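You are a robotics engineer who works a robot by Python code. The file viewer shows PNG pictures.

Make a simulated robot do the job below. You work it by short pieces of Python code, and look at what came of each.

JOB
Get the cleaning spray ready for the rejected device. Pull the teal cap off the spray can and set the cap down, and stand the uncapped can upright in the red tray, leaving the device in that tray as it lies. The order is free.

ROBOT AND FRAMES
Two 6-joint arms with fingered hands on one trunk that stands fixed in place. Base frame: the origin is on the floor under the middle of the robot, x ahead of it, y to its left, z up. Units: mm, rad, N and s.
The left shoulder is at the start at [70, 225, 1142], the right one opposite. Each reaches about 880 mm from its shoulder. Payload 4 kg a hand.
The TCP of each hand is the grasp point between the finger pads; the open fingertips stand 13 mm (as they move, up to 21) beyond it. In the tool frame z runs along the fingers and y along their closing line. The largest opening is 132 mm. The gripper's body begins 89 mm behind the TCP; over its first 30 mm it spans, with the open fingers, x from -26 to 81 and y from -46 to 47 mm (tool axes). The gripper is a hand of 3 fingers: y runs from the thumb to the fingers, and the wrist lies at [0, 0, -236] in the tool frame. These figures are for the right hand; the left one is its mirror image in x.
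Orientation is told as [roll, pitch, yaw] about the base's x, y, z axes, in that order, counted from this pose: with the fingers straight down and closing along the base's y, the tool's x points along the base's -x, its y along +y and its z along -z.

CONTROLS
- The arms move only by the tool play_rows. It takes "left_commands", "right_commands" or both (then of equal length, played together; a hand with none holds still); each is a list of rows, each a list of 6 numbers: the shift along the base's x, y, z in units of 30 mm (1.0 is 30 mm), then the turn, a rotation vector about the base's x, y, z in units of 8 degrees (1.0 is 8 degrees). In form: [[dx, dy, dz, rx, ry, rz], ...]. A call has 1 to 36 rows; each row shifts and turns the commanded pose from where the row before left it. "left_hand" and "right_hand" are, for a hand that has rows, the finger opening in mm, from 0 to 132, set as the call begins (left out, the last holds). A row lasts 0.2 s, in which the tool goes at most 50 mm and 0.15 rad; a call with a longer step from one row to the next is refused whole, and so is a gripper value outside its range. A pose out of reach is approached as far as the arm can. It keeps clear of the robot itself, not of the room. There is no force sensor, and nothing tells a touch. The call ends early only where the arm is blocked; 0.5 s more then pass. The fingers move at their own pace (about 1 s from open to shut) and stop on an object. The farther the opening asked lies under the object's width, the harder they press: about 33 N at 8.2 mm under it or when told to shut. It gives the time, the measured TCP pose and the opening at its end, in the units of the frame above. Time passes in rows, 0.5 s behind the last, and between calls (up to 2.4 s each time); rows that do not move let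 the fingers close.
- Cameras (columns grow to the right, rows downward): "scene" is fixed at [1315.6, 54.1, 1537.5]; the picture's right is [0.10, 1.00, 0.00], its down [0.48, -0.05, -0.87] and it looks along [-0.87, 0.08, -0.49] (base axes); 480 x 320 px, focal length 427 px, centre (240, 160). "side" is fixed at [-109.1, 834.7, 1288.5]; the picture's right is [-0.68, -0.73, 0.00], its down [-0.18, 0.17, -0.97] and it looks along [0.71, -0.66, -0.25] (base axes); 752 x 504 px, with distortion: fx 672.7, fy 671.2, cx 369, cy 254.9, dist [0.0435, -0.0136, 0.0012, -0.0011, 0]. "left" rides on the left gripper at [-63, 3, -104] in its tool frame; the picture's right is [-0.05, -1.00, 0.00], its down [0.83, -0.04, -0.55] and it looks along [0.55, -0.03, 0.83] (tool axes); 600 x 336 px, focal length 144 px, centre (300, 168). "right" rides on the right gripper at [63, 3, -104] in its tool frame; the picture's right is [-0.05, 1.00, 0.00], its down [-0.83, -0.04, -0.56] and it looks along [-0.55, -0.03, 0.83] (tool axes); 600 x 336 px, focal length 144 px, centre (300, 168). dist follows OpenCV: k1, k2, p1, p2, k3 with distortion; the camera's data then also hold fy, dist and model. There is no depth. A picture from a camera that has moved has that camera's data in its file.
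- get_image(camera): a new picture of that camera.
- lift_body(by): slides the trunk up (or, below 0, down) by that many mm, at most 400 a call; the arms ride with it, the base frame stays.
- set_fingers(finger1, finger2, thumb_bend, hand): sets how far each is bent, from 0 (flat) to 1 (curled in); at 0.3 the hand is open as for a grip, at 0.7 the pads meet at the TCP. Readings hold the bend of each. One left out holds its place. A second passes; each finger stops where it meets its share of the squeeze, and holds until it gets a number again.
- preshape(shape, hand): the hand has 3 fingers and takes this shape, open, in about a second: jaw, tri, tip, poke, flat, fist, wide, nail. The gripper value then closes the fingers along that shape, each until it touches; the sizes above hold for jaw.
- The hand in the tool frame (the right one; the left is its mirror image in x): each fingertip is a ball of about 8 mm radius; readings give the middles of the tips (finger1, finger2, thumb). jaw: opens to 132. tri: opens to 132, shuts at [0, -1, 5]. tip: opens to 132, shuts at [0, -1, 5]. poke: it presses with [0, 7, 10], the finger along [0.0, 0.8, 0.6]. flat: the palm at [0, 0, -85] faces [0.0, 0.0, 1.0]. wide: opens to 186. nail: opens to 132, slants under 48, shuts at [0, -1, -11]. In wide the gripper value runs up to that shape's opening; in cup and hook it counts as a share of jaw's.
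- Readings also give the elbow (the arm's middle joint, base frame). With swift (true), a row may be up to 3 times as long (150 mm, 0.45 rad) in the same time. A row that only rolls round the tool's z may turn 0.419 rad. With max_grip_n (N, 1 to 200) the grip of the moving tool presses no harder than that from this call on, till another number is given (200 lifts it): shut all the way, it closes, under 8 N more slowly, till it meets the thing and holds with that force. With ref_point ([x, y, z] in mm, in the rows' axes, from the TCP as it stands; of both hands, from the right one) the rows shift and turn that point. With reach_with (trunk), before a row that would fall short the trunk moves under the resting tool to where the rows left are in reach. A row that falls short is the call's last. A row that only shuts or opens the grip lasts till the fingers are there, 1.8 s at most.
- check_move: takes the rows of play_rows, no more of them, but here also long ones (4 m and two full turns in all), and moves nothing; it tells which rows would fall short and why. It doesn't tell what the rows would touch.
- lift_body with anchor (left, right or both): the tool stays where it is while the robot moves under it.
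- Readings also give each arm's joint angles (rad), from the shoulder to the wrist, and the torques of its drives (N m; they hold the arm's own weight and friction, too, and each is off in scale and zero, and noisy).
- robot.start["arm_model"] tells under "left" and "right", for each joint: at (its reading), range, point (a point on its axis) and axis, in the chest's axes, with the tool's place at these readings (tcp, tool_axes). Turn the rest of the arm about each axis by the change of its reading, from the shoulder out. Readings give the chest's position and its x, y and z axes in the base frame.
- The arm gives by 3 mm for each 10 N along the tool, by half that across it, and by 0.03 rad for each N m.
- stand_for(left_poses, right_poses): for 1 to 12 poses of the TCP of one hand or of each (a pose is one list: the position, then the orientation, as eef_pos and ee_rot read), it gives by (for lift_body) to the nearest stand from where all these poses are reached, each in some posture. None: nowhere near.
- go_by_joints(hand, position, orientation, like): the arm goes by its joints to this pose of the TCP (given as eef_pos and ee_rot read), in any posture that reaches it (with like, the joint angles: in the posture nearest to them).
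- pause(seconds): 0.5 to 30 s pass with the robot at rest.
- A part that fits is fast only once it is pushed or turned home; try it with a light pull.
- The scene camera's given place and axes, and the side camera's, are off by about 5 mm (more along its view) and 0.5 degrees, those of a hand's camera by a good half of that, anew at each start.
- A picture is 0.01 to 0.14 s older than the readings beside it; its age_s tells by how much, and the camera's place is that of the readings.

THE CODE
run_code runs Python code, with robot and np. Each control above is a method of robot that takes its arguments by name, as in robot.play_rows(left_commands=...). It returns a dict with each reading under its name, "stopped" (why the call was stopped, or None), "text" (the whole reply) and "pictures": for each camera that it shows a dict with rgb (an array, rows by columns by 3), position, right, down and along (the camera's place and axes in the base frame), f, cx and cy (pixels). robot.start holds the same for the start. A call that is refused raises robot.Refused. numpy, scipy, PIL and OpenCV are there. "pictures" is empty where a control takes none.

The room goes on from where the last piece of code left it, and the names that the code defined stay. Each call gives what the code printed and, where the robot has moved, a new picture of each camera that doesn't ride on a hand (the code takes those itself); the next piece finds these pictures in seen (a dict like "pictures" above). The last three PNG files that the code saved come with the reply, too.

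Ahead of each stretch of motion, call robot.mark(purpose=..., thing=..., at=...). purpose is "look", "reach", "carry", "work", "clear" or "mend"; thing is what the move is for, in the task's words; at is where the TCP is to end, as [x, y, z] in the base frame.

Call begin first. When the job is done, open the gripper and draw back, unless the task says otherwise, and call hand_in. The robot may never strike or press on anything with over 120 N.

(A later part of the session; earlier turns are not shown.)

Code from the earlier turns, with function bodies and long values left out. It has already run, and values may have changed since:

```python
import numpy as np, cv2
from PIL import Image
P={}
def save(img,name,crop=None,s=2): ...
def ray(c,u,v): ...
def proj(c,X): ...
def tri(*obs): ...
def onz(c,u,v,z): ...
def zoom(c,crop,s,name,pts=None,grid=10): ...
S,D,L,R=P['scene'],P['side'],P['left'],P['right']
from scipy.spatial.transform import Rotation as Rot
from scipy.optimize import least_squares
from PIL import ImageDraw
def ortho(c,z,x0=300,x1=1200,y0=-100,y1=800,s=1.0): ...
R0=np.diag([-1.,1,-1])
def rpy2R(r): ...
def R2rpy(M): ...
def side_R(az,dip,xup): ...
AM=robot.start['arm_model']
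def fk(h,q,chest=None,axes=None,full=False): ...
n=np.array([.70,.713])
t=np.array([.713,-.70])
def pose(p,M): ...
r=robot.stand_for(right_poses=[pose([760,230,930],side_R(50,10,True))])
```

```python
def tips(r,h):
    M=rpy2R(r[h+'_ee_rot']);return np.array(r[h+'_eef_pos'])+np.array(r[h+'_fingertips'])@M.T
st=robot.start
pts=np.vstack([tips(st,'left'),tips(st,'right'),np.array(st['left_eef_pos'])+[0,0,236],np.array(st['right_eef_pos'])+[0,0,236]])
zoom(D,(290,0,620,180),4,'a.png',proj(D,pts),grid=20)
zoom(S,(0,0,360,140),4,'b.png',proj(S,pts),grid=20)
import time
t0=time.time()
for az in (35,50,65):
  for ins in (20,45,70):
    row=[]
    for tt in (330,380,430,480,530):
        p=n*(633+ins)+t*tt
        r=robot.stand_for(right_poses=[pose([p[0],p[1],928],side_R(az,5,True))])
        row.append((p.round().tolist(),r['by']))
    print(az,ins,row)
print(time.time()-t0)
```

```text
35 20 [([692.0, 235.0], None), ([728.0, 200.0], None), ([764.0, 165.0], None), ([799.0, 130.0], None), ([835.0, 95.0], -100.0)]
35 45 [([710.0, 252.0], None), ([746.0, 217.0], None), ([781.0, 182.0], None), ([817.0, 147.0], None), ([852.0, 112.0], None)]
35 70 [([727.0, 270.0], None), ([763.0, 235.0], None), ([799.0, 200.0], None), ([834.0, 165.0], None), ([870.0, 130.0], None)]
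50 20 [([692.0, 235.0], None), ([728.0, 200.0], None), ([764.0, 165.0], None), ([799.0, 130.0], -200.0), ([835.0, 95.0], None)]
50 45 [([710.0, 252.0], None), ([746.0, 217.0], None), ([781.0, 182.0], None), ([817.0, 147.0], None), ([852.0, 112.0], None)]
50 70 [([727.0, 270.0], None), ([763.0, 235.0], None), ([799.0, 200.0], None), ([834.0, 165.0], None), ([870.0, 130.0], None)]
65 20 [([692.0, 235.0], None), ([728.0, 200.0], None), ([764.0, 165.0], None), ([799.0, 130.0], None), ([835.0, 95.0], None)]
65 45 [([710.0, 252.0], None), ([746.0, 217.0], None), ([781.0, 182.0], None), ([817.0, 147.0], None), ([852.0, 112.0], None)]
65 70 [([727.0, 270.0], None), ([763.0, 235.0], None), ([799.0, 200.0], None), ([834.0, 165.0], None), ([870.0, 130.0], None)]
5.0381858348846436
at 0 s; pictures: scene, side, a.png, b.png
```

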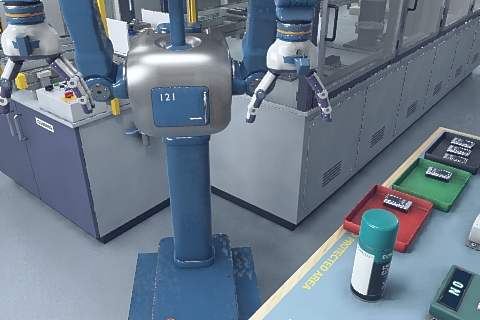

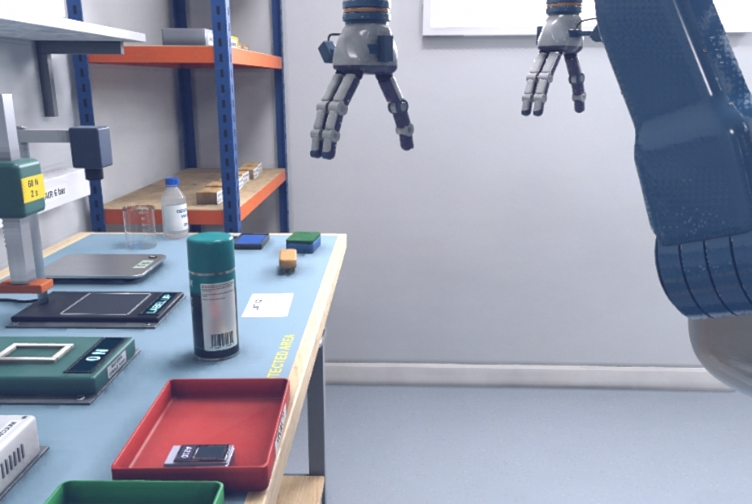

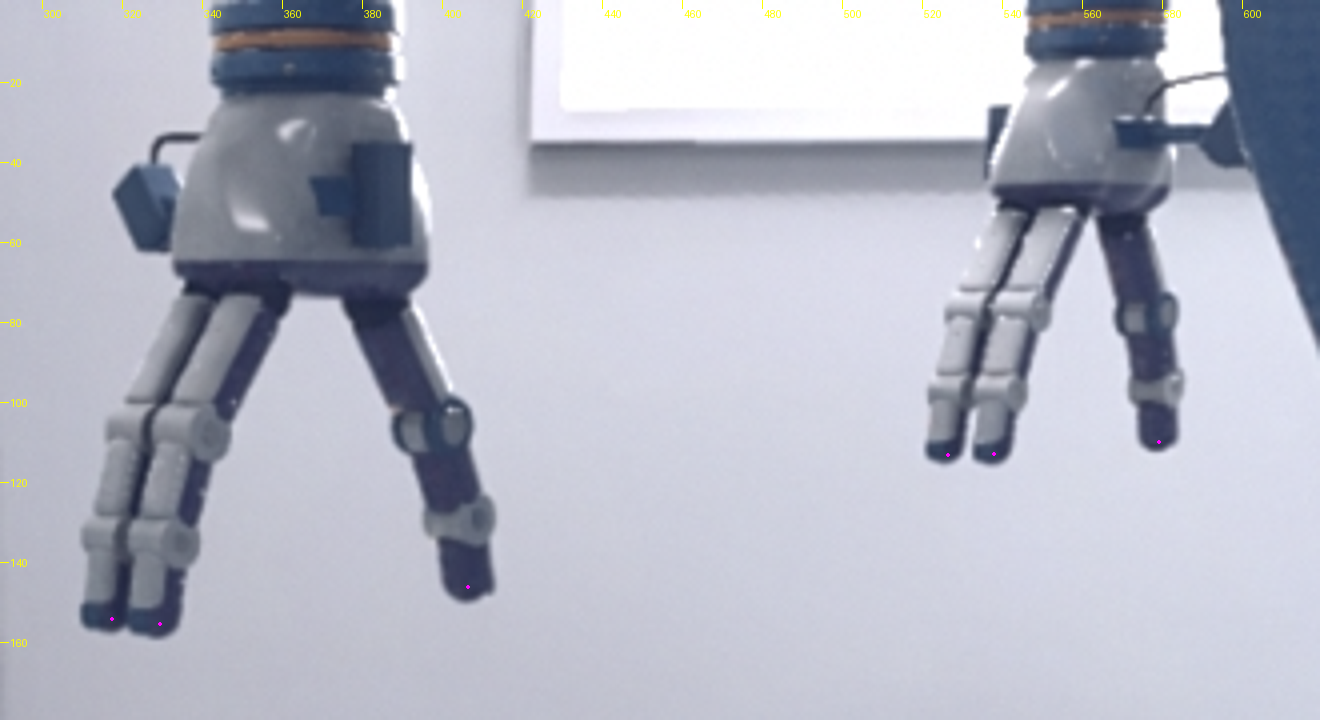

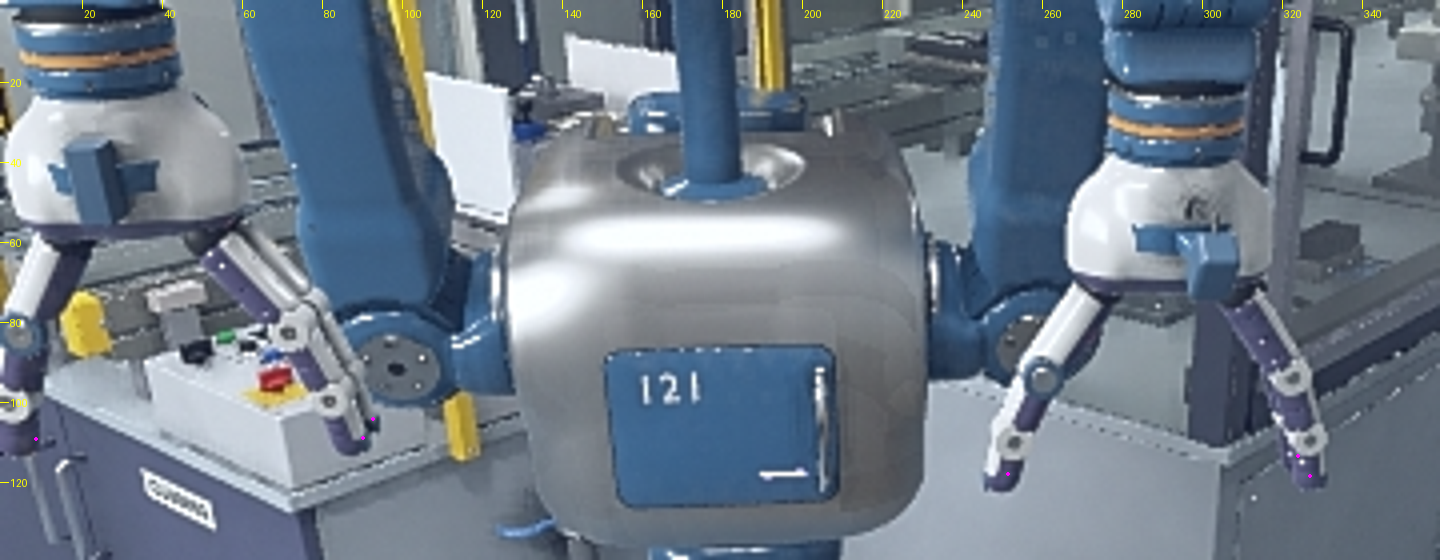

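```python
for az in (20,30,40,48,56):
  for ins in (35,50):
    row=[]
    for tt in (420,450,480,510,540,570,600):
        p=n*(633+ins)+t*tt
        r=robot.stand_for(right_poses=[pose([p[0],p[1],930],side_R(az,0,True))])
        row.append((tt,r['by']))
    print(az,ins,row)
def one_row(r,h,p,M):
    p0=np.array(r[h+'_eef_pos']);M0=rpy2R(r[h+'_ee_rot'])
    return list((np.array(p)-p0)/30)+list(Rot.from_matrix(M@M0.T).as_rotvec()/np.radians(8))
p=n*(633+45)+t*480
print(robot.check_move(right_commands=[one_row(st,'right',[p[0],p[1],1100],side_R(45,0,False))])['text'])
zoom(D,(225,280,310,330),12,'a.png')
```

```text
code7:7: UserWarning: Gimbal lock detected. Setting third angle to zero since it is not possible to uniquely determine all angles.
  r=robot.stand_for(right_poses=[pose([p[0],p[1],930],side_R(az,0,True))])
20 35 [(420, None), (450, None), (480, None), (510, None), (540, None), (570, None), (600, None)]
20 50 [(420, None), (450, None), (480, None), (510, None), (540, None), (570, None), (600, None)]
30 35 [(420, None), (450, None), (480, None), (510, None), (540, None), (570, None), (600, None)]
30 50 [(420, None), (450, None), (480, None), (510, None), (540, None), (570, None), (600, None)]
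40 35 [(420, None), (450, None), (480, None), (510, None), (540, None), (570, None), (600, None)]
40 50 [(420, None), (450, None), (480, None), (510, None), (540, None), (570, None), (600, None)]
48 35 [(420, None), (450, None), (480, None), (510, None), (540, None), (570, None), (600, None)]
48 50 [(420, None), (450, None), (480, None), (510, None), (540, None), (570, None), (600, None)]
56 35 [(420, None), (450, None), (480, None), (510, None), (540, None), (570, None), (600, None)]
56 50 [(420, None), (450, None), (480, None), (510, None), (540, None), (570, None), (600, None)]
right hand would fall short: row 1 (row 1: the arm would meet the robot's body; short by 212.0 mm and 0.75 rad; the last pose is in reach with the trunk moved by 50.0 mm; with reach_with the robot looks for a place from which the rows are in reach)
right fingertips at the last pose, as now bent (base frame): [[766.0, 203.0, 1088.0], [766.0, 203.0, 1112.0], [871.0, 97.0, 1100.0]]
at 0 s; pictures: scene, side, a.png
```

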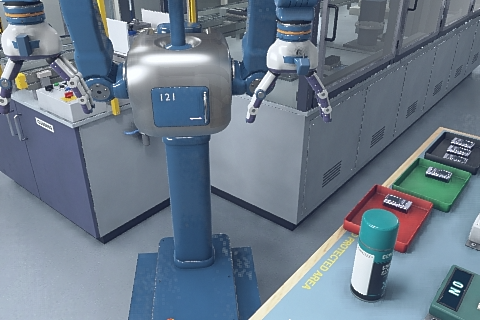

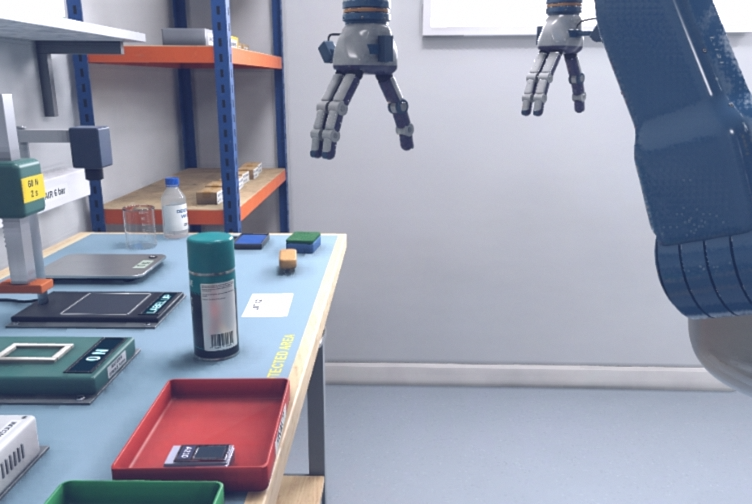

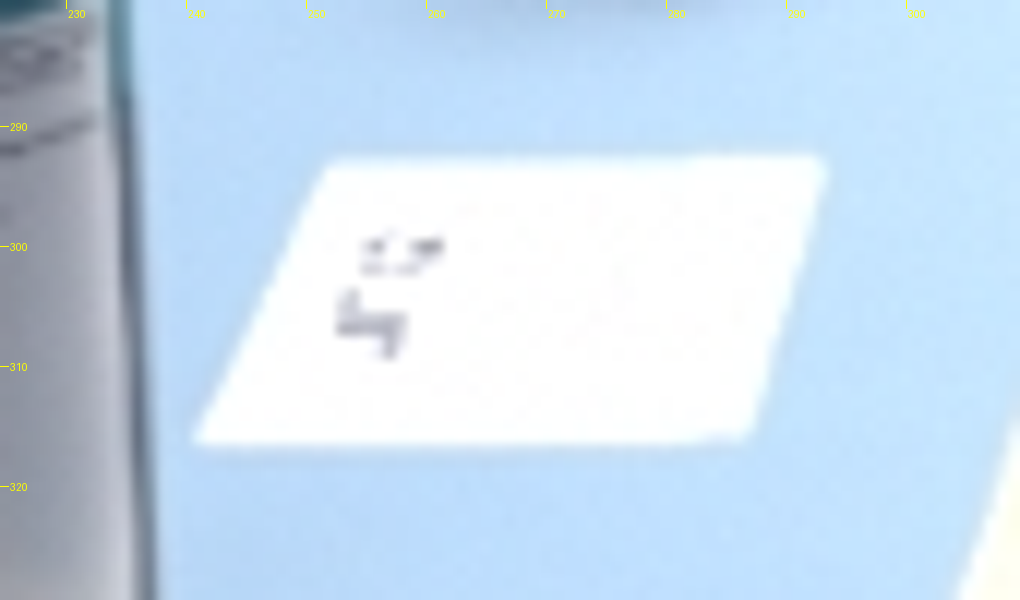

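```python
import warnings;warnings.filterwarnings('ignore')
print(robot.get_image(camera='scene')['text'])
def rows_via(r,h,wps):
    p0=np.array(r[h+'_eef_pos']);M0=rpy2R(r[h+'_ee_rot']);out=[]
    for p,M in wps:
        p=np.array(p,float)
        out.append([float(x) for x in list((p-p0)/30)+list(Rot.from_matrix(M@M0.T).as_rotvec()/np.radians(8))]);p0,M0=p,M
    return out
for z in (930,1030,1100):
 for tt in (380,440,500):
  for az in (45,60):
    wps=[([700,-150,z+40],side_R(20,20,False))]
    for ins in (-80,-40,-20,0,10,20,30,40,50,60,70):
        p=n*(633+ins)+t*tt;wps.append(([p[0],p[1],z],side_R(az,0,False)))
    tx=robot.check_move(right_commands=rows_via(st,'right',wps))['text']
    print(z,tt,az,tx.split('\n')[0][:150])
```

```text
taken
930 380 45 right hand would fall short: row 1, 2, 3, 4, 5, 6, 7, 8, 9, 10, 11, 12 (row 1: joint 6 at its end (1 is at the shoulder); short by 112.0 mm and 0.436 
930 380 60 right hand would fall short: row 1, 2, 3, 4, 5, 6, 7, 8, 9, 10, 11, 12 (row 1: joint 6 at its end (1 is at the shoulder); short by 112.0 mm and 0.436 
930 440 45 right hand would fall short: row 1, 2, 3, 4, 5, 6, 7, 8, 9, 10, 11, 12 (row 1: joint 6 at its end (1 is at the shoulder); short by 112.0 mm and 0.436 
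930 440 60 right hand would fall short: row 1, 2, 3, 4, 5, 6, 7, 8, 9, 10, 11, 12 (row 1: joint 6 at its end (1 is at the shoulder); short by 112.0 mm and 0.436 
930 500 45 right hand would fall short: row 1, 2, 3, 4, 5, 6, 7, 8, 9, 10, 11, 12 (row 1: joint 6 at its end (1 is at the shoulder); short by 112.0 mm and 0.436 
930 500 60 right hand would fall short: row 1, 2, 3, 4, 5, 6, 7, 8, 9, 10, 11, 12 (row 1: joint 6 at its end (1 is at the shoulder); short by 112.0 mm and 0.436 
1030 380 45 right hand would fall short: row 1, 2, 3, 4, 5, 6, 7, 8, 9, 10, 11, 12 (row 1: joint 6 at its end (1 is at the shoulder); short by 66.0 mm and 0.349 r
1030 380 60 right hand would fall short: row 1, 2, 3, 4, 5, 6, 7, 8, 9, 10, 11, 12 (row 1: joint 6 at its end (1 is at the shoulder); short by 66.0 mm and 0.349 r
1030 440 45 right hand would fall short: row 1, 2, 3, 4, 5, 6, 7, 8, 9, 10, 11, 12 (row 1: joint 6 at its end (1 is at the shoulder); short by 66.0 mm and 0.349 r
1030 440 60 right hand would fall short: row 1, 2, 3, 4, 5, 6, 7, 8, 9, 10, 11, 12 (row 1: joint 6 at its end (1 is at the shoulder); short by 66.0 mm and 0.349 r
1030 500 45 right hand would fall short: row 1, 2, 3, 4, 5, 6, 7, 8, 9, 10, 11, 12 (row 1: joint 6 at its end (1 is at the shoulder); short by 66.0 mm and 0.349 r
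1030 500 60 right hand would fall short: row 1, 2, 3, 4, 5, 6, 7, 8, 9, 10, 11, 12 (row 1: joint 6 at its end (1 is at the shoulder); short by 66.0 mm and 0.349 r
1100 380 45 right hand would fall short: row 1, 2, 3, 4, 5, 6, 7, 8, 9, 10, 11, 12 (row 1: joint 6 at its end (1 is at the shoulder); short by 42.0 mm and 0.262 r
1100 380 60 right hand would fall short: row 1, 2, 3, 4, 5, 6, 7, 8, 9, 10, 11, 12 (row 1: joint 6 at its end (1 is at the shoulder); short by 42.0 mm and 0.262 r
1100 440 45 right hand would fall short: row 1, 2, 3, 4, 5, 6, 7, 8, 9, 10, 11, 12 (row 1: joint 6 at its end (1 is at the shoulder); short by 42.0 mm and 0.262 r
1100 440 60 right hand would fall short: row 1, 2, 3, 4, 5, 6, 7, 8, 9, 10, 11, 12 (row 1: joint 6 at its end (1 is at the shoulder); short by 42.0 mm and 0.262 r
1100 500 45 right hand would fall short: row 1, 2, 3, 4, 5, 6, 7, 8, 9, 10, 11, 12 (row 1: joint 6 at its end (1 is at the shoulder); short by 42.0 mm and 0.262 r
1100 500 60 right hand would fall short: row 1, 2, 3, 4, 5, 6, 7, 8, 9, 10, 11, 12 (row 1: joint 6 at its end (1 is at the shoulder); short by 42.0 mm and 0.262 r
at 0 s; pictures: scene, side
```

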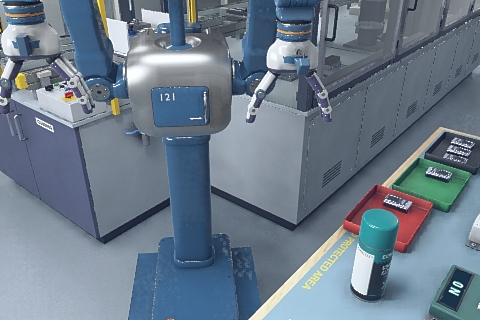

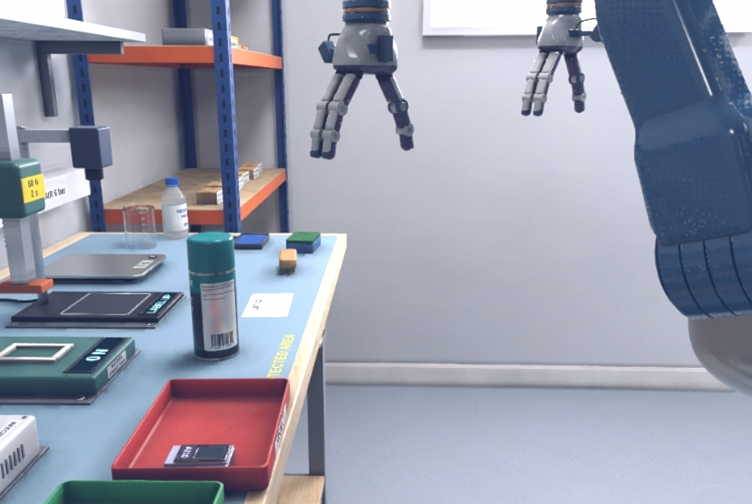

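```python
th=0.0367
CAX=[[np.cos(th),0,-np.sin(th)],[0,1,0],[np.sin(th),0,np.cos(th)]];CH=[44.5,0,1140.5]
def _rot(a,t):
    K=np.array([[0,-a[2],a[1]],[a[2],0,-a[0]],[-a[1],a[0],0]]);return np.eye(3)+np.sin(t)*K+(1-np.cos(t))*K@K
_M={h:dict(p=np.array(AM[h]['point']),a=[np.array(a)/max(np.linalg.norm(a),1e-9) for a in AM[h]['axis']],at=np.array(AM[h]['at']),tcp=np.array(AM[h]['tcp']),T=Rot.from_matrix(np.array(AM[h]['tool_axes']).T).as_matrix()) for h in AM}
def FK(h,q,full=False):
    m=_M[h];Rm=np.array(CAX).T;tv=np.array(CH,float);pts=[]
    for i in range(7):
        pts.append(Rm@m['p'][i]+tv)
        if i==2: continue
        r=_rot(m['a'][i],q[i]-m['at'][i]);tv=tv+Rm@(m['p'][i]-r@m['p'][i]);Rm=Rm@r
    if full: return Rm@m['tcp']+tv,Rm@m['T'],pts
    return Rm@m['tcp']+tv,Rm@m['T']
IDX=[0,1,3,4,5,6]
def IK(h,p,M,q0):
    q0=np.array(q0,float)
    def f(x):
        q=np.zeros(7);q[IDX]=x;pp,MM=FK(h,q)
        return np.r_[(pp-p),300*Rot.from_matrix(MM@M.T).as_rotvec(),0.05*(x-q0[IDX])]
    s=least_squares(f,q0[IDX],method='lm');q=np.zeros(7);q[IDX]=s.x
    return q,float(np.linalg.norm(s.fun[:6]))
np.set_printoptions(precision=2,suppress=True,linewidth=170)
qL0=np.array(st['left_joint angles']);qR0=np.array(st['right_joint angles'])
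print(FK('left',qL0)[0],FK('right',qR0)[0])
seed=[2.1,.2,0,1.6,0,.8,1.57]
for name,p,azs in [('can',[727,363,972],(-10,0,12,25)),('tray',[545,462,975],(0,15,26,40)),('cap',[700,305,930],(0,15,30,40))]:
    for az in azs:
        print(name,az,IK('left',np.array(p),side_R(az,15,False),seed))
```

```text
[ 547.84  225.   1205.68] [ 548.24 -225.   1242.39]
can -10 (array([ 2.3 ,  0.64,  0.  ,  1.74, -0.77,  0.73,  1.57]), 2.0571329962133937e-05)
can 0 (array([ 2.3 ,  0.52,  0.  ,  1.81, -0.4 ,  0.82,  1.41]), 1.1408712733858853e-05)
can 12 (array([ 2.28,  0.35,  0.  ,  1.85, -0.01,  0.92,  1.35]), 6.189791550942922e-06)
can 25 (array([2.24, 0.15, 0.  , 1.81, 0.41, 0.95, 1.32]), 8.642748584733763e-06)
tray 0 (array([ 2.69,  1.57,  0.  ,  2.13, -0.4 ,  0.7 ,  0.34]), 80.02447455975201)
tray 15 (array([ 2.73,  1.57,  0.  ,  2.28, -0.19,  1.05,  0.22]), 44.45004883656564)
tray 26 (array([ 2.76,  1.57,  0.  ,  2.34, -0.11,  1.23,  0.21]), 13.852563496090825)
tray 40 (array([2.49, 0.79, 0.  , 2.32, 0.26, 1.45, 0.99]), 4.351471348600598e-05)
cap 0 (array([ 2.19,  0.34,  0.  ,  1.92, -0.25,  1.04,  1.44]), 8.06314767564607e-06)
cap 15 (array([2.18, 0.09, 0.  , 1.92, 0.22, 1.09, 1.47]), 7.1645657063467345e-06)
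cap 30 (array([ 2.15, -0.13,  0.  ,  1.83,  0.7 ,  1.03,  1.43]), 1.4758156209139533e-05)
cap 40 (array([ 2.12, -0.22,  0.  ,  1.72,  1.02,  1.  ,  1.31]), 2.263611209156909e-05)
at 0 s; pictures: none, as the robot has not moved
```

```python
DIP=15
def can_frame(az,roll,pitch):
    # az: heading of left hand's approach; roll>0 tips can's top to the right of the approach; pitch>0 tips it forward
    return Rot.from_euler('xyz',[roll,pitch,az],degrees=True).as_matrix()
GL=side_R(0,DIP,False)
def right_on_cap(Rc,yaw): return Rc@rpy2R([0,0,np.radians(yaw)])
res=[]
for az in (-20,-35,-50,-65):
  for roll in (0,20,40):
    for pitch in (-15,0,15,30):
      Rc=can_frame(az,roll,pitch);best=None
      for x in (600,660,720):
        for z in (1000,1080):
          for y in (-40,0,40):
            p=np.array([x,y,z],float)
            # quick wrist test
            out=[]
            for h,w in (('left',p-236*(Rc@GL)[:,2]),('right',p+Rc[:,2]*(78+236)),('right',p+Rc[:,2]*(78+236+70)),('right',p+Rc[:,2]*236)):
                s=np.array([92,225 if h=='left' else -225,1140]);d=w-s;Dd=np.linalg.norm(d)
                if Dd>610: out=None;break
                c4=(Dd**2-324**2-319**2)/(2*324*319);Lp=324+319*c4
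                v=d[1]*(1 if h=='left' else -1)/Lp
                out.append(np.arcsin(np.clip(v,-1,1)))
            if out and (best is None or min(out)>best[0]): best=(min(out),x,y,z)
      if best: res.append((az,roll,pitch,round(best[0],2),best[1:]))
for r_ in res: print(r_)
```

```text
(-20, 0, -15, np.float64(-0.56), (660, 40, 1000))
(-20, 0, 0, np.float64(-0.95), (600, 0, 1000))
(-20, 20, -15, np.float64(-0.42), (720, 40, 1000))
(-20, 20, 0, np.float64(-0.6), (660, 40, 1000))
(-20, 20, 15, np.float64(-0.84), (600, 40, 1000))
(-20, 40, -15, np.float64(-0.47), (720, 40, 1000))
(-20, 40, 0, np.float64(-0.5), (720, 40, 1000))
(-20, 40, 15, np.float64(-0.67), (660, 40, 1080))
(-20, 40, 30, np.float64(-0.79), (600, 40, 1080))
(-35, 0, -15, np.float64(-0.49), (660, -40, 1000))
(-35, 0, 0, np.float64(-0.53), (600, 0, 1000))
(-35, 20, -15, np.float64(-0.36), (720, 0, 1080))
(-35, 20, 0, np.float64(-0.36), (720, 0, 1000))
(-35, 20, 15, np.float64(-0.47), (600, 40, 1080))
(-35, 20, 30, np.float64(-0.5), (600, 40, 1000))
(-35, 40, -15, np.float64(-0.37), (720, 40, 1080))
(-35, 40, 0, np.float64(-0.29), (720, 40, 1000))
(-35, 40, 15, np.float64(-0.32), (720, 40, 1080))
(-35, 40, 30, np.float64(-0.42), (660, 40, 1080))
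(-50, 0, -15, np.float64(-0.52), (600, -40, 1080))
(-50, 0, 0, np.float64(-0.41), (600, -40, 1000))
(-50, 20, -15, np.float64(-0.35), (720, -40, 1080))
(-50, 20, 0, np.float64(-0.29), (720, -40, 1000))
(-50, 20, 15, np.float64(-0.28), (660, 0, 1080))
(-50, 20, 30, np.float64(-0.24), (660, 40, 1000))
(-50, 40, -15, np.float64(-0.32), (720, -40, 1000))
(-50, 40, 0, np.float64(-0.28), (720, 0, 1080))
(-50, 40, 15, np.float64(-0.26), (720, 0, 1080))
(-50, 40, 30, np.float64(-0.2), (720, 40, 1080))
(-65, 0, -15, np.float64(-0.55), (600, -40, 1000))
(-65, 0, 0, np.float64(-0.4), (600, -40, 1000))
(-65, 0, 15, np.float64(-0.28), (600, -40, 1000))
(-65, 20, -15, np.float64(-0.4), (720, -40, 1080))
(-65, 20, 0, np.float64(-0.28), (720, -40, 1080))
(-65, 20, 15, np.float64(-0.2), (720, -40, 1000))
(-65, 20, 30, np.float64(-0.21), (660, 0, 1080))
(-65, 40, -15, np.float64(-0.47), (720, -40, 1080))
(-65, 40, 0, np.float64(-0.29), (720, -40, 1080))
(-65, 40, 15, np.float64(-0.23), (720, -40, 1080))
(-65, 40, 30, np.float64(-0.19), (720, 0, 1080))
at 0 s; pictures: none, as the robot has not moved
```

```python
import re
for x,z in ((450,1000),(550,850),(550,1000),(600,1100),(650,950),(550,1200)):
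    wps=[([x,-225,z],R0)]+[([x,y,z],R0) for y in range(-205,10,10)]
    tx=robot.check_move(right_commands=rows_via(st,'right',wps))['text'].split('\n')[0]
    m=re.search(r'row (\d+)',tx);k=int(m.group(1))
    q,e=IK('right',np.array(wps[k-2][0],float),R0,qR0)
    print(x,z,'last ok',wps[k-2][0],q,round(e,1),tx[tx.find('('):][:70])
```

```text
450 1000 last ok [450, -165, 1000] [ 2.9  -0.32  0.    2.08  0.42 -0.83 -1.78] 0.0 (row 7: the arm would meet the robot's body; short by 8.0 mm and 0.0 r
550 850 last ok [550, -125, 850] [ 2.33 -0.32  0.    1.68  0.37 -0.64 -1.63] 0.0 (row 11: the arm would meet the robot's body; short by 12.0 mm and 0.0
550 1000 last ok [550, -135, 1000] [ 2.64 -0.28  0.    1.66  0.3  -0.96 -1.6 ] 0.0 (row 10: the arm would meet the robot's body; short by 5.0 mm and 0.0 
600 1100 last ok [600, -95, 1100] [ 2.58 -0.29  0.    1.22  0.25 -1.33 -1.47] 0.0 (row 14: the arm would meet the robot's body; short by 12.0 mm and 0.0
650 950 last ok [650, -55, 950] [ 2.22 -0.34  0.    1.05  0.22 -1.13 -1.38] 0.0 (row 18: the arm would meet the robot's body; short by 11.0 mm and 0.0
550 1200 last ok [550, -85, 1200] [ 2.78 -0.3   0.    1.2   0.28 -1.55 -1.46] 0.0 (row 15: the arm would meet the robot's body; short by 5.0 mm and 0.0
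at 0 s; pictures: scene, side
```

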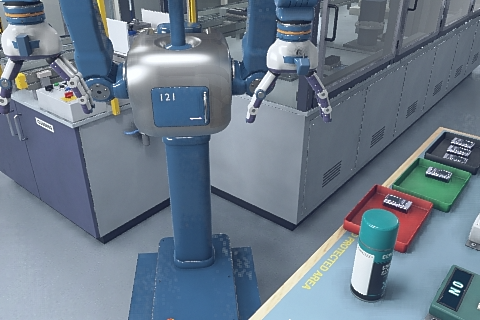

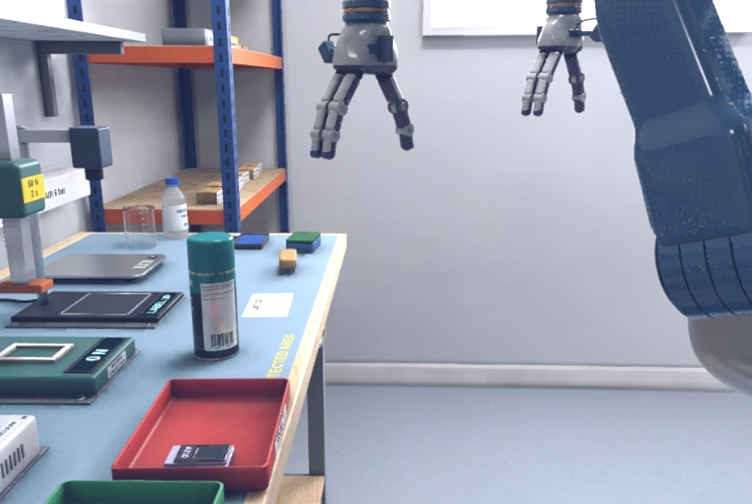

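```python
qcan,_=IK('left',np.array([727,363,972.]),side_R(25,15,False),seed)
for (x,y,z,az,roll,pitch) in [(660,10,1040,-60,15,25),(680,10,1040,-55,25,25),(700,0,1040,-60,20,20),(680,20,1050,-50,30,25),(650,0,1020,-65,10,25),(660,0,1000,-70,10,20)]:
    Rc=can_frame(az,roll,pitch);p=np.array([x,y,z],float);a=Rc[:,2]
    print((x,y,z,az,roll,pitch),'axis',a)
    print('  L',IK('left',p,Rc@GL,[2.2,-.1,0,1.4,1.5,1,1])[0])
    for yaw in (0,90,-90,180):
        q,e=IK('right',p+a*78,right_on_cap(Rc,yaw),qR0);q2,e2=IK('right',p+a*150,right_on_cap(Rc,yaw),q);q3,e3=IK('right',p,right_on_cap(Rc,yaw),q)
        print('  R',yaw,q,q2,q3,round(e+e2+e3))
```

```text
(660, 10, 1040, -60, 15, 25) axis [-0.02 -0.48  0.88]
  L [ 2.54 -0.21  0.    1.69 -1.63  0.74  2.44]
  R 0 [ 2.38 -0.16  0.    0.97  0.63 -1.34 -0.48] [ 2.4  -0.09  0.    0.83  0.57 -1.51 -0.43] [ 2.3  -0.24  0.    1.04  0.7  -1.2  -0.53] 0
  R 90 [ 2.38 -0.16  0.    0.98  0.63 -1.34 -2.05] [ 2.4  -0.09  0.    0.83  0.57 -1.51 -2.  ] [ 2.3  -0.24  0.    1.04  0.7  -1.2  -2.1 ] 0
  R -90 [ 2.38 -0.16  0.    0.97  0.63 -1.34  1.09] [ 2.4  -0.09  0.    0.83  0.57 -1.51  1.14] [ 2.3  -0.24  0.    1.04  0.7  -1.2   1.04] 0
  R 180 [ 2.38 -0.16  0.    0.97  0.63 -1.34 -3.63] [ 2.4  -0.09  0.    0.83  0.57 -1.51 -3.57] [ 2.3  -0.24  0.    1.04  0.7  -1.2  -3.67] 0
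(680, 10, 1040, -55, 25, 25) axis [-0.13 -0.56  0.82]
  L [ 2.54 -0.26  0.    1.69 -1.49  0.65  2.26]
  R 0 [ 2.43 -0.12  0.    1.13  0.73 -1.18 -0.68] [ 2.5  -0.04  0.    1.07  0.64 -1.3  -0.63] [ 2.32 -0.21  0.    1.12  0.82 -1.07 -0.71] 0
  R 90 [ 2.43 -0.12  0.    1.13  0.73 -1.18 -2.25] [ 2.5  -0.04  0.    1.07  0.64 -1.3  -2.2 ] [ 2.32 -0.21  0.    1.12  0.82 -1.07 -2.28] 0
  R -90 [ 1.49 -0.11  0.   -0.75  0.6  -1.94  1.48] [ 1.63 -0.04  0.   -0.7   0.66 -2.03  1.48] [ 1.38 -0.19  0.   -0.74  0.53 -1.81  1.45] 0
  R 180 [ 2.43 -0.12  0.    1.13  0.73 -1.18 -3.82] [ 2.5  -0.04  0.    1.07  0.64 -1.3  -3.77] [ 2.32 -0.21  0.    1.12  0.82 -1.07 -3.85] 0
(700, 0, 1040, -60, 20, 20) axis [-0.14 -0.45  0.88]
  L [ 2.43 -0.19  0.    1.56 -1.54  0.74  2.3 ]
  R 0 [ 2.36 -0.16  0.    0.94  0.59 -1.24 -0.49] [ 2.42 -0.09  0.    0.86  0.53 -1.39 -0.45] [ 2.25 -0.22  0.    0.94  0.64 -1.12 -0.51] 0
  R 90 [ 2.36 -0.16  0.    0.94  0.59 -1.24 -2.06] [ 2.42 -0.09  0.    0.86  0.53 -1.39 -2.02] [ 2.25 -0.22  0.    0.94  0.64 -1.12 -2.08] 0
  R -90 [ 2.36 -0.16  0.    0.94  0.59 -1.24  1.08] [ 2.42 -0.09  0.    0.85  0.53 -1.39  1.12] [ 2.25 -0.22  0.    0.94  0.64 -1.12  1.06] 0
  R 180 [ 2.36 -0.16  0.    0.94  0.59 -1.24 -3.63] [ 2.42 -0.09  0.    0.86  0.53 -1.39 -3.59] [ 2.25 -0.22  0.    0.94  0.64 -1.12 -3.65] 0
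(680, 20, 1050, -50, 30, 25) axis [-0.15 -0.6   0.78]
  L [ 2.6  -0.29  0.    1.75 -1.38  0.59  2.16]
  R 0 [ 2.46 -0.12  0.    1.18  0.8  -1.15 -0.79] [ 2.53 -0.03  0.    1.14  0.7  -1.27 -0.74] [ 2.34 -0.22  0.    1.15  0.9  -1.05 -0.83] 0
  R 90 [ 2.46 -0.12  0.    1.18  0.8  -1.15 -2.37] [ 2.53 -0.03  0.    1.14  0.7  -1.27 -2.31] [ 2.34 -0.22  0.    1.15  0.9  -1.05 -2.4 ] 0
  R -90 [ 1.47 -0.11  0.   -0.8   0.65 -1.92  1.43] [ 1.59 -0.02  0.   -0.76  0.72 -2.01  1.44] [ 1.37 -0.2   0.   -0.77  0.57 -1.78  1.4 ] 0
  R 180 [ 2.46 -0.12  0.    1.18  0.8  -1.15 -3.94] [ 2.53 -0.03  0.    1.14  0.7  -1.27 -3.88] [ 2.34 -0.22  0.    1.15  0.9  -1.05 -3.97] 0
(650, 0, 1020, -65, 10, 25) axis [ 0.02 -0.45  0.89]
  L [ 2.49 -0.2   0.    1.66 -1.67  0.81  2.48]
  R 0 [ 2.36 -0.16  0.    0.99  0.59 -1.35 -0.41] [ 2.38 -0.09  0.    0.83  0.53 -1.53 -0.36] [ 2.29 -0.24  0.    1.07  0.67 -1.2  -0.46] 0
  R 90 [ 2.36 -0.16  0.    0.99  0.59 -1.35 -1.99] [ 2.38 -0.09  0.    0.83  0.53 -1.52 -1.93] [ 2.29 -0.24  0.    1.07  0.67 -1.2  -2.03] 0
  R -90 [ 2.36 -0.16  0.    0.99  0.59 -1.35  1.16] [ 2.38 -0.09  0.    0.83  0.53 -1.53  1.21] [ 2.29 -0.24  0.    1.07  0.67 -1.2   1.11] 0
  R 180 [ 2.36 -0.16  0.    0.99  0.59 -1.35 -3.56] [ 2.38 -0.09  0.    0.83  0.53 -1.53 -3.5 ] [ 2.29 -0.24  0.    1.07  0.67 -1.2  -3.6 ] 0
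(660, 0, 1000, -70, 10, 20) axis [-0.05 -0.38  0.93]
  L [ 2.36 -0.13  0.    1.58 -1.65  0.88  2.34]
  R 0 [ 2.39 -0.21  0.    1.06  0.56 -1.24 -0.33] [ 2.45 -0.15  0.    0.96  0.5  -1.39 -0.29] [ 2.29 -0.28  0.    1.09  0.62 -1.1  -0.36] 0
  R 90 [ 2.39 -0.21  0.    1.06  0.56 -1.24 -1.9 ] [ 2.45 -0.15  0.    0.96  0.5  -1.39 -1.86] [ 2.29 -0.28  0.    1.09  0.62 -1.1  -1.93] 0
  R -90 [ 2.39 -0.21  0.    1.06  0.56 -1.24  1.24] [ 2.44 -0.15  0.    0.96  0.5  -1.39  1.28] [ 2.29 -0.28  0.    1.09  0.62 -1.1   1.21] 0
  R 180 [ 2.39 -0.21  0.    1.06  0.56 -1.24 -3.47] [ 2.45 -0.15  0.    0.96  0.5  -1.39 -3.43] [ 2.29 -0.28  0.    1.09  0.62 -1.1  -3.5 ] 0
at 0 s; pictures: none, as the robot has not moved
```

```python
def circ(c,r,Rc=np.eye(3),k=60):
    a=np.linspace(0,2*np.pi,k,endpoint=False);return np.array(c)+r*(np.outer(np.cos(a),Rc[:,0])+np.outer(np.sin(a),Rc[:,1]))
def can_pts(base,Rc=np.eye(3),hs=(0,124,173),r=32.5): return np.vstack([circ(np.array(base)+Rc[:,2]*h,r,Rc) for h in hs])
cp=can_pts([727,363.5,901])
zoom(D,(170,220,260,370),7,'a.png',proj(D,cp));zoom(S,(335,195,415,310),9,'b.png',proj(S,cp));zoom(R,(455,125,590,200),8,'c.png',proj(R,cp))
can0=np.array([727,363.5,901.])
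for az in (15,25):
  Mg=side_R(az,DIP,False)
  for back,up in ((110,0),(130,20)):
    pre=can0+[0,0,68]-Mg[:,2]*back+[0,0,up]
    qpre,e=IK('left',pre,Mg,qcan);print(az,pre,qpre,e)
    for s in np.linspace(0,1,11):
        q=qL0+(qpre-qL0)*s;p,M=FK('left',q)
        hp=np.array([p+M@np.array(v) for v in ([20,82,13],[-20,82,13],[20,66,13],[-20,66,13],[0,-82,13],[0,-66,13],[-81,0,-89])])
        dr=np.maximum(np.linalg.norm(hp[:,:2]-can0[:2],axis=1)-33,0);dz=np.maximum(hp[:,2]-1075,0)
        print('   ',round(s,1),p,'clear',np.hypot(dr,dz).min().round(),'low',hp[:,2].min().round())
```

```text
15 [624.37 336.   997.47] [2.48 0.37 0.   2.27 0.1  1.17 1.26] 1.4008086172398065e-05
    0.0 [ 547.84  225.   1205.68] clear 180.0 low 1193.0
    0.1 [ 588.13  230.3  1161.41] clear 119.0 low 1143.0
    0.2 [ 622.21  235.6  1121.6 ] clear 69.0 low 1098.0
    0.3 [ 649.53  241.86 1086.74] clear 33.0 low 1059.0
    0.4 [ 669.61  249.78 1057.14] clear 13.0 low 1027.0
    0.5 [ 682.05  259.83 1033.  ] clear 0.0 low 1002.0
    0.6 [ 686.52  272.14 1014.43] clear 0.0 low 983.0
    0.7 [ 682.87  286.51 1001.51] clear 0.0 low 971.0
    0.8 [671.1  302.46 994.33] clear 11.0 low 966.0
    0.9 [651.44 319.26 992.96] clear 40.0 low 967.0
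    1.0 [624.37 336.   997.47] clear 77.0 low 975.0
15 [ 605.71  331.   1022.65] [2.59 0.4  0.   2.35 0.13 1.16 1.2 ] 1.7547304095234423e-05
    0.0 [ 547.84  225.   1205.68] clear 180.0 low 1193.0
    0.1 [ 585.36  230.04 1163.79] clear 122.0 low 1144.0
    0.2 [ 616.95  234.86 1126.65] clear 75.0 low 1102.0
    0.3 [ 642.05  240.47 1094.64] clear 40.0 low 1066.0
    0.4 [ 660.15  247.71 1067.99] clear 21.0 low 1037.0
    0.5 [ 670.79  257.07 1046.77] clear 7.0 low 1015.0
    0.6 [ 673.63  268.74 1031.  ] clear 1.0 low 999.0
    0.7 [ 668.45  282.56 1020.67] clear 9.0 low 990.0
    0.8 [ 655.22  298.05 1015.8 ] clear 26.0 low 987.0
    0.9 [ 634.15  314.49 1016.43] clear 55.0 low 990.0
    1.0 [ 605.71  331.   1022.65] clear 93.0 low 1000.0
25 [630.7  318.6  997.47] [ 2.44 -0.02  0.    2.21  0.48  1.11  1.48] 7.422586296603059e-06
    0.0 [ 547.84  225.   1205.68] clear 180.0 low 1193.0
    0.1 [ 588.53  213.87 1161.5 ] clear 126.0 low 1142.0
    0.2 [ 623.36  205.42 1121.88] clear 86.0 low 1097.0
    0.3 [ 651.89  201.55 1087.08] clear 64.0 low 1058.0
    0.4 [ 673.54  203.61 1057.17] clear 52.0 low 1025.0
    0.5 [ 687.65  212.21 1032.25] clear 39.0 low 998.0
    0.6 [ 693.52  227.14 1012.58] clear 24.0 low 978.0
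    0.7 [690.63 247.34 998.62] clear 13.0 low 965.0
    0.8 [678.84 270.99 991.  ] clear 20.0 low 959.0
    0.9 [658.53 295.67 990.44] clear 41.0 low 962.0
    1.0 [630.7  318.6  997.47] clear 77.0 low 975.0
25 [ 613.19  310.43 1022.65] [ 2.54 -0.08  0.    2.29  0.51  1.07  1.51] 1.022903410261821e-05
    0.0 [ 547.84  225.   1205.68] clear 180.0 low 1193.0
    0.1 [ 585.16  211.89 1163.66] clear 130.0 low 1145.0
    0.2 [ 616.91  201.71 1126.2 ] clear 94.0 low 1102.0
    0.3 [ 642.69  196.34 1093.56] clear 74.0 low 1065.0
    0.4 [ 661.99  197.15 1065.86] clear 63.0 low 1034.0
    0.5 [ 674.17  204.77 1043.24] clear 52.0 low 1009.0
    0.6 [ 678.54  219.01 1026.01] clear 39.0 low 991.0
    0.7 [ 674.56  238.83 1014.67] clear 31.0 low 981.0
    0.8 [ 662.04  262.38 1009.89] clear 38.0 low 978.0
    0.9 [ 641.28  287.2  1012.38] clear 59.0 low 984.0
    1.0 [ 613.19  310.43 1022.65] clear 93.0 low 1000.0
at 0 s; pictures: a.png, b.png, c.png
```

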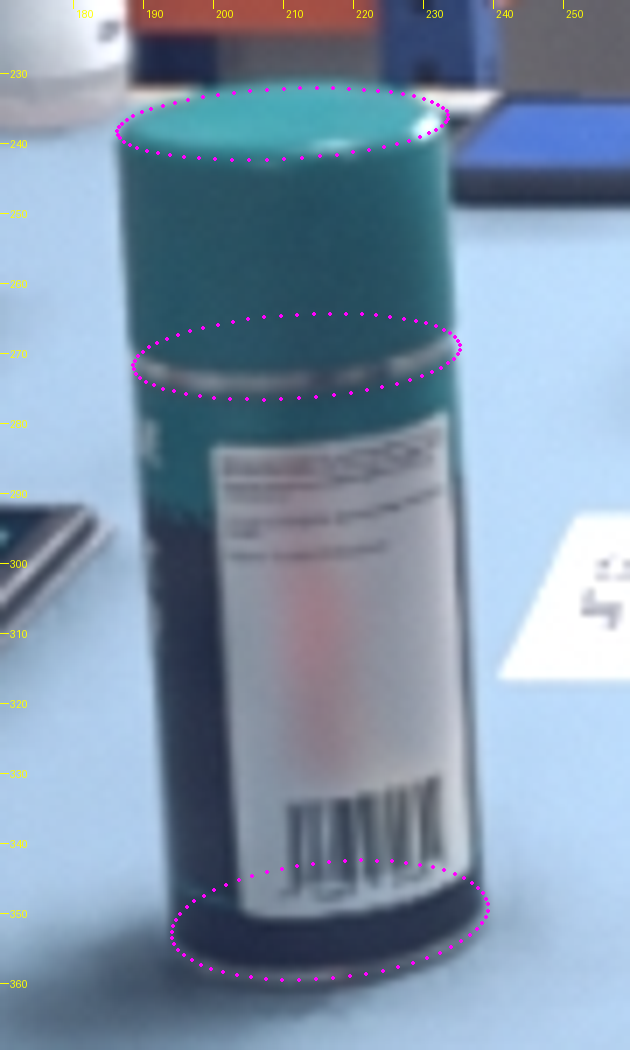

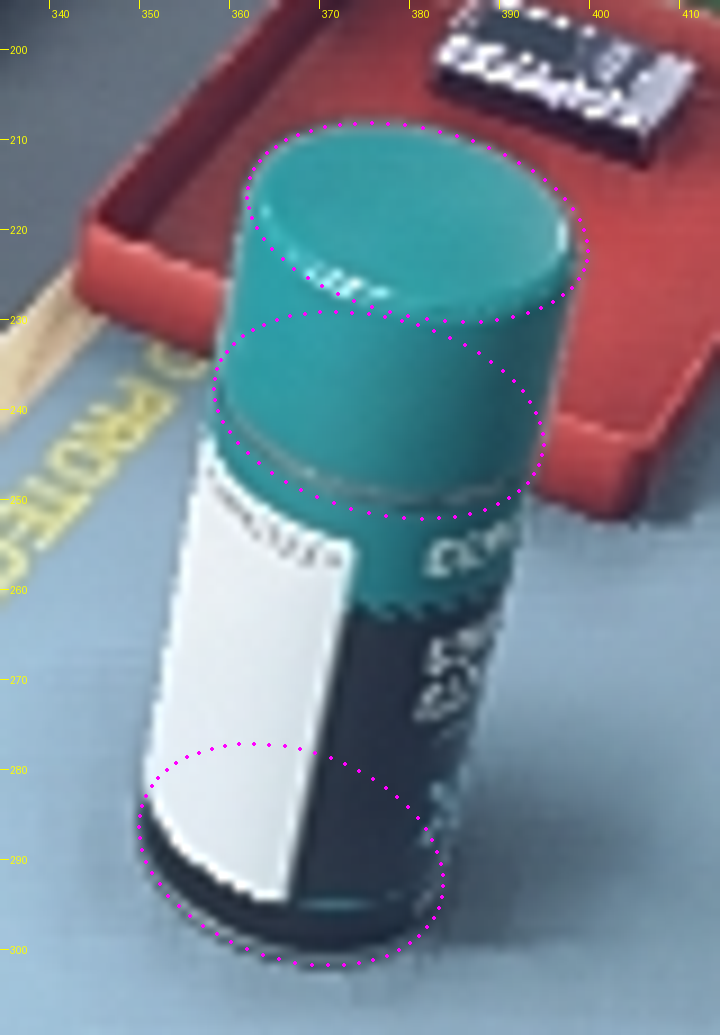

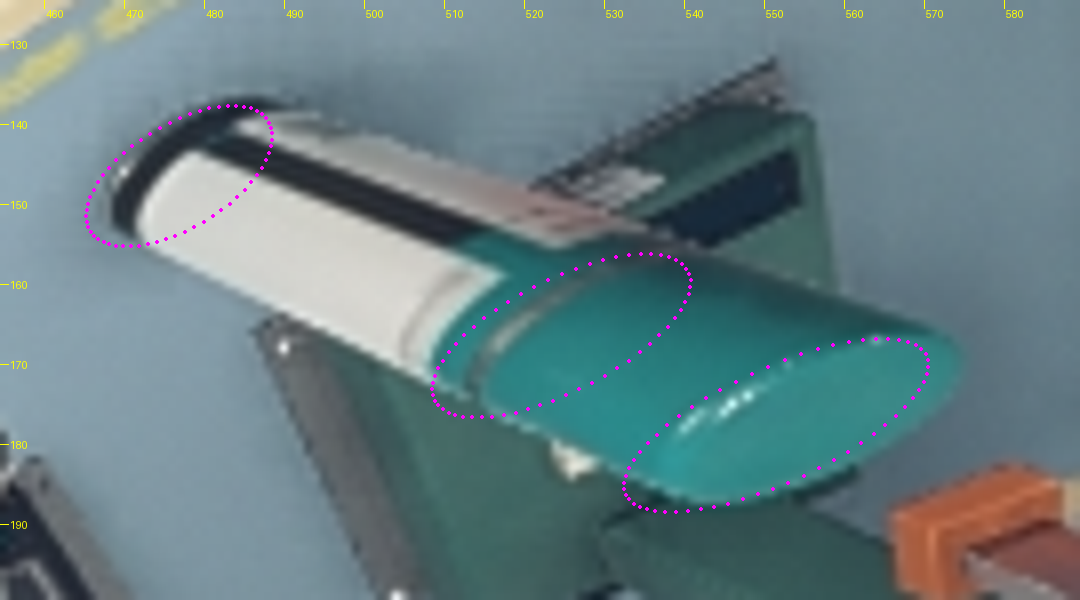

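```python
for az,dip,pre in ((28,22,(615,300,1040)),(28,25,(610,295,1050)),(30,25,(605,290,1045)),(30,20,(615,295,1030))):
    pre=np.array(pre,float);qpre,e=IK('left',pre,side_R(az,dip,False),qcan);cl=[];lo=[];q2=[]
    for s in np.linspace(0,1,21):
        q=qL0+(qpre-qL0)*s;p,M=FK('left',q)
        hp=np.array([p+M@np.array(v) for v in ([20,82,13],[-20,82,13],[20,66,13],[-20,66,13],[0,-82,13],[0,-66,13],[-81,0,-89])])
        dr=np.maximum(np.linalg.norm(hp[:,:2]-can0[:2],axis=1)-33,0);dz=np.maximum(hp[:,2]-1075,0)
        cl.append(np.hypot(dr,dz).min());lo.append(hp[:,2].min())
    print(az,dip,pre,qpre,'clear',min(cl).round(),'low',min(lo).round())
print(IK('left',can0+[0,0,68],side_R(28,15,False),qcan))
```

```text
28 22 [ 615.  300. 1040.] [ 2.67 -0.19  0.    2.25  0.68  0.77  1.45] clear 52.0 low 1001.0
28 25 [ 610.  295. 1050.] [ 2.74 -0.21  0.    2.25  0.73  0.65  1.41] clear 61.0 low 1014.0
30 25 [ 605.  290. 1045.] [ 2.73 -0.29  0.    2.25  0.79  0.63  1.45] clear 71.0 low 1007.0
30 20 [ 615.  295. 1030.] [ 2.62 -0.28  0.    2.24  0.74  0.81  1.52] clear 56.0 low 987.0
(array([2.23, 0.11, 0.  , 1.79, 0.5 , 0.96, 1.31]), 2.234896850909065e-06)
at 0 s; pictures: none, as the robot has not moved
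```

```python
AZ=26
Mg=side_R(AZ,DIP,False)
pre=np.array([614,303,1045.]);Mp=side_R(AZ,23,False)
qpre,e=IK('left',pre,Mp,qcan);print(qpre,e)
robot.mark(purpose='reach',thing='spray can',at=[731,365.5,968])
r=robot.go_by_joints(hand='left',position=pre.tolist(),orientation=R2rpy(Mp).tolist(),like=qpre.tolist())
print(r['text'])
L1=robot.get_image(camera='left')['pictures']['left']
cp=can_pts(can0,hs=(0,128,173),r=32)
zoom(L1,(150,0,450,336),4,'a.png',proj(L1,cp),grid=20)
```

```text
[ 2.7  -0.12  0.    2.26  0.62  0.76  1.41] 1.3047867224227332e-05
time_s: 3.7
left_eef_pos: [614.0, 302.2, 1044.8]
left_ee_rot: [0.009, -1.165, 0.443]
left_width: 132.1
left_shape: jaw
left_bend: [0.3, 0.3, 0.3]
left_fingertips: [[-12.6, 73.3, 5.5], [11.8, 73.9, 5.3], [0.3, -75.0, 3.9]]
left_joint angles: [2.702, -0.12, 0.0, 2.258, 0.628, 0.754, 1.4]
left_joint torques: [12.24, 1.33, 0.66, -3.17, -0.04, 1.03, -0.05]
left_elbow: [233.4, 186.2, 1420.1]
right_eef_pos: [547.4, -224.8, 1240.9]
right_ee_rot: [0.0, 0.002, -0.001]
right_width: 131.8
right_shape: jaw
right_bend: [0.3, 0.3, 0.3]
right_fingertips: [[11.2, 73.9, 4.4], [-11.3, 74.1, 5.2], [-0.2, -74.9, 4.1]]
right_joint angles: [2.803, 0.0, 0.0, 1.164, 0.0, -1.623, -1.571]
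right_joint torques: [13.43, -0.09, 0.2, -4.48, 0.08, -0.03, 0.0]
right_elbow: [205.2, -222.6, 1435.4]
trunk travel left (down, up): [-675.0, 165.0]
chest position: [21.2, -0.1, 1142.0]
chest axes: [[0.9998, 0.0, -0.0191], [0.0, 1.0, 0.0002], [0.0191, -0.0002, 0.9998]]
at 4 s; pictures: scene, side, a.png
```

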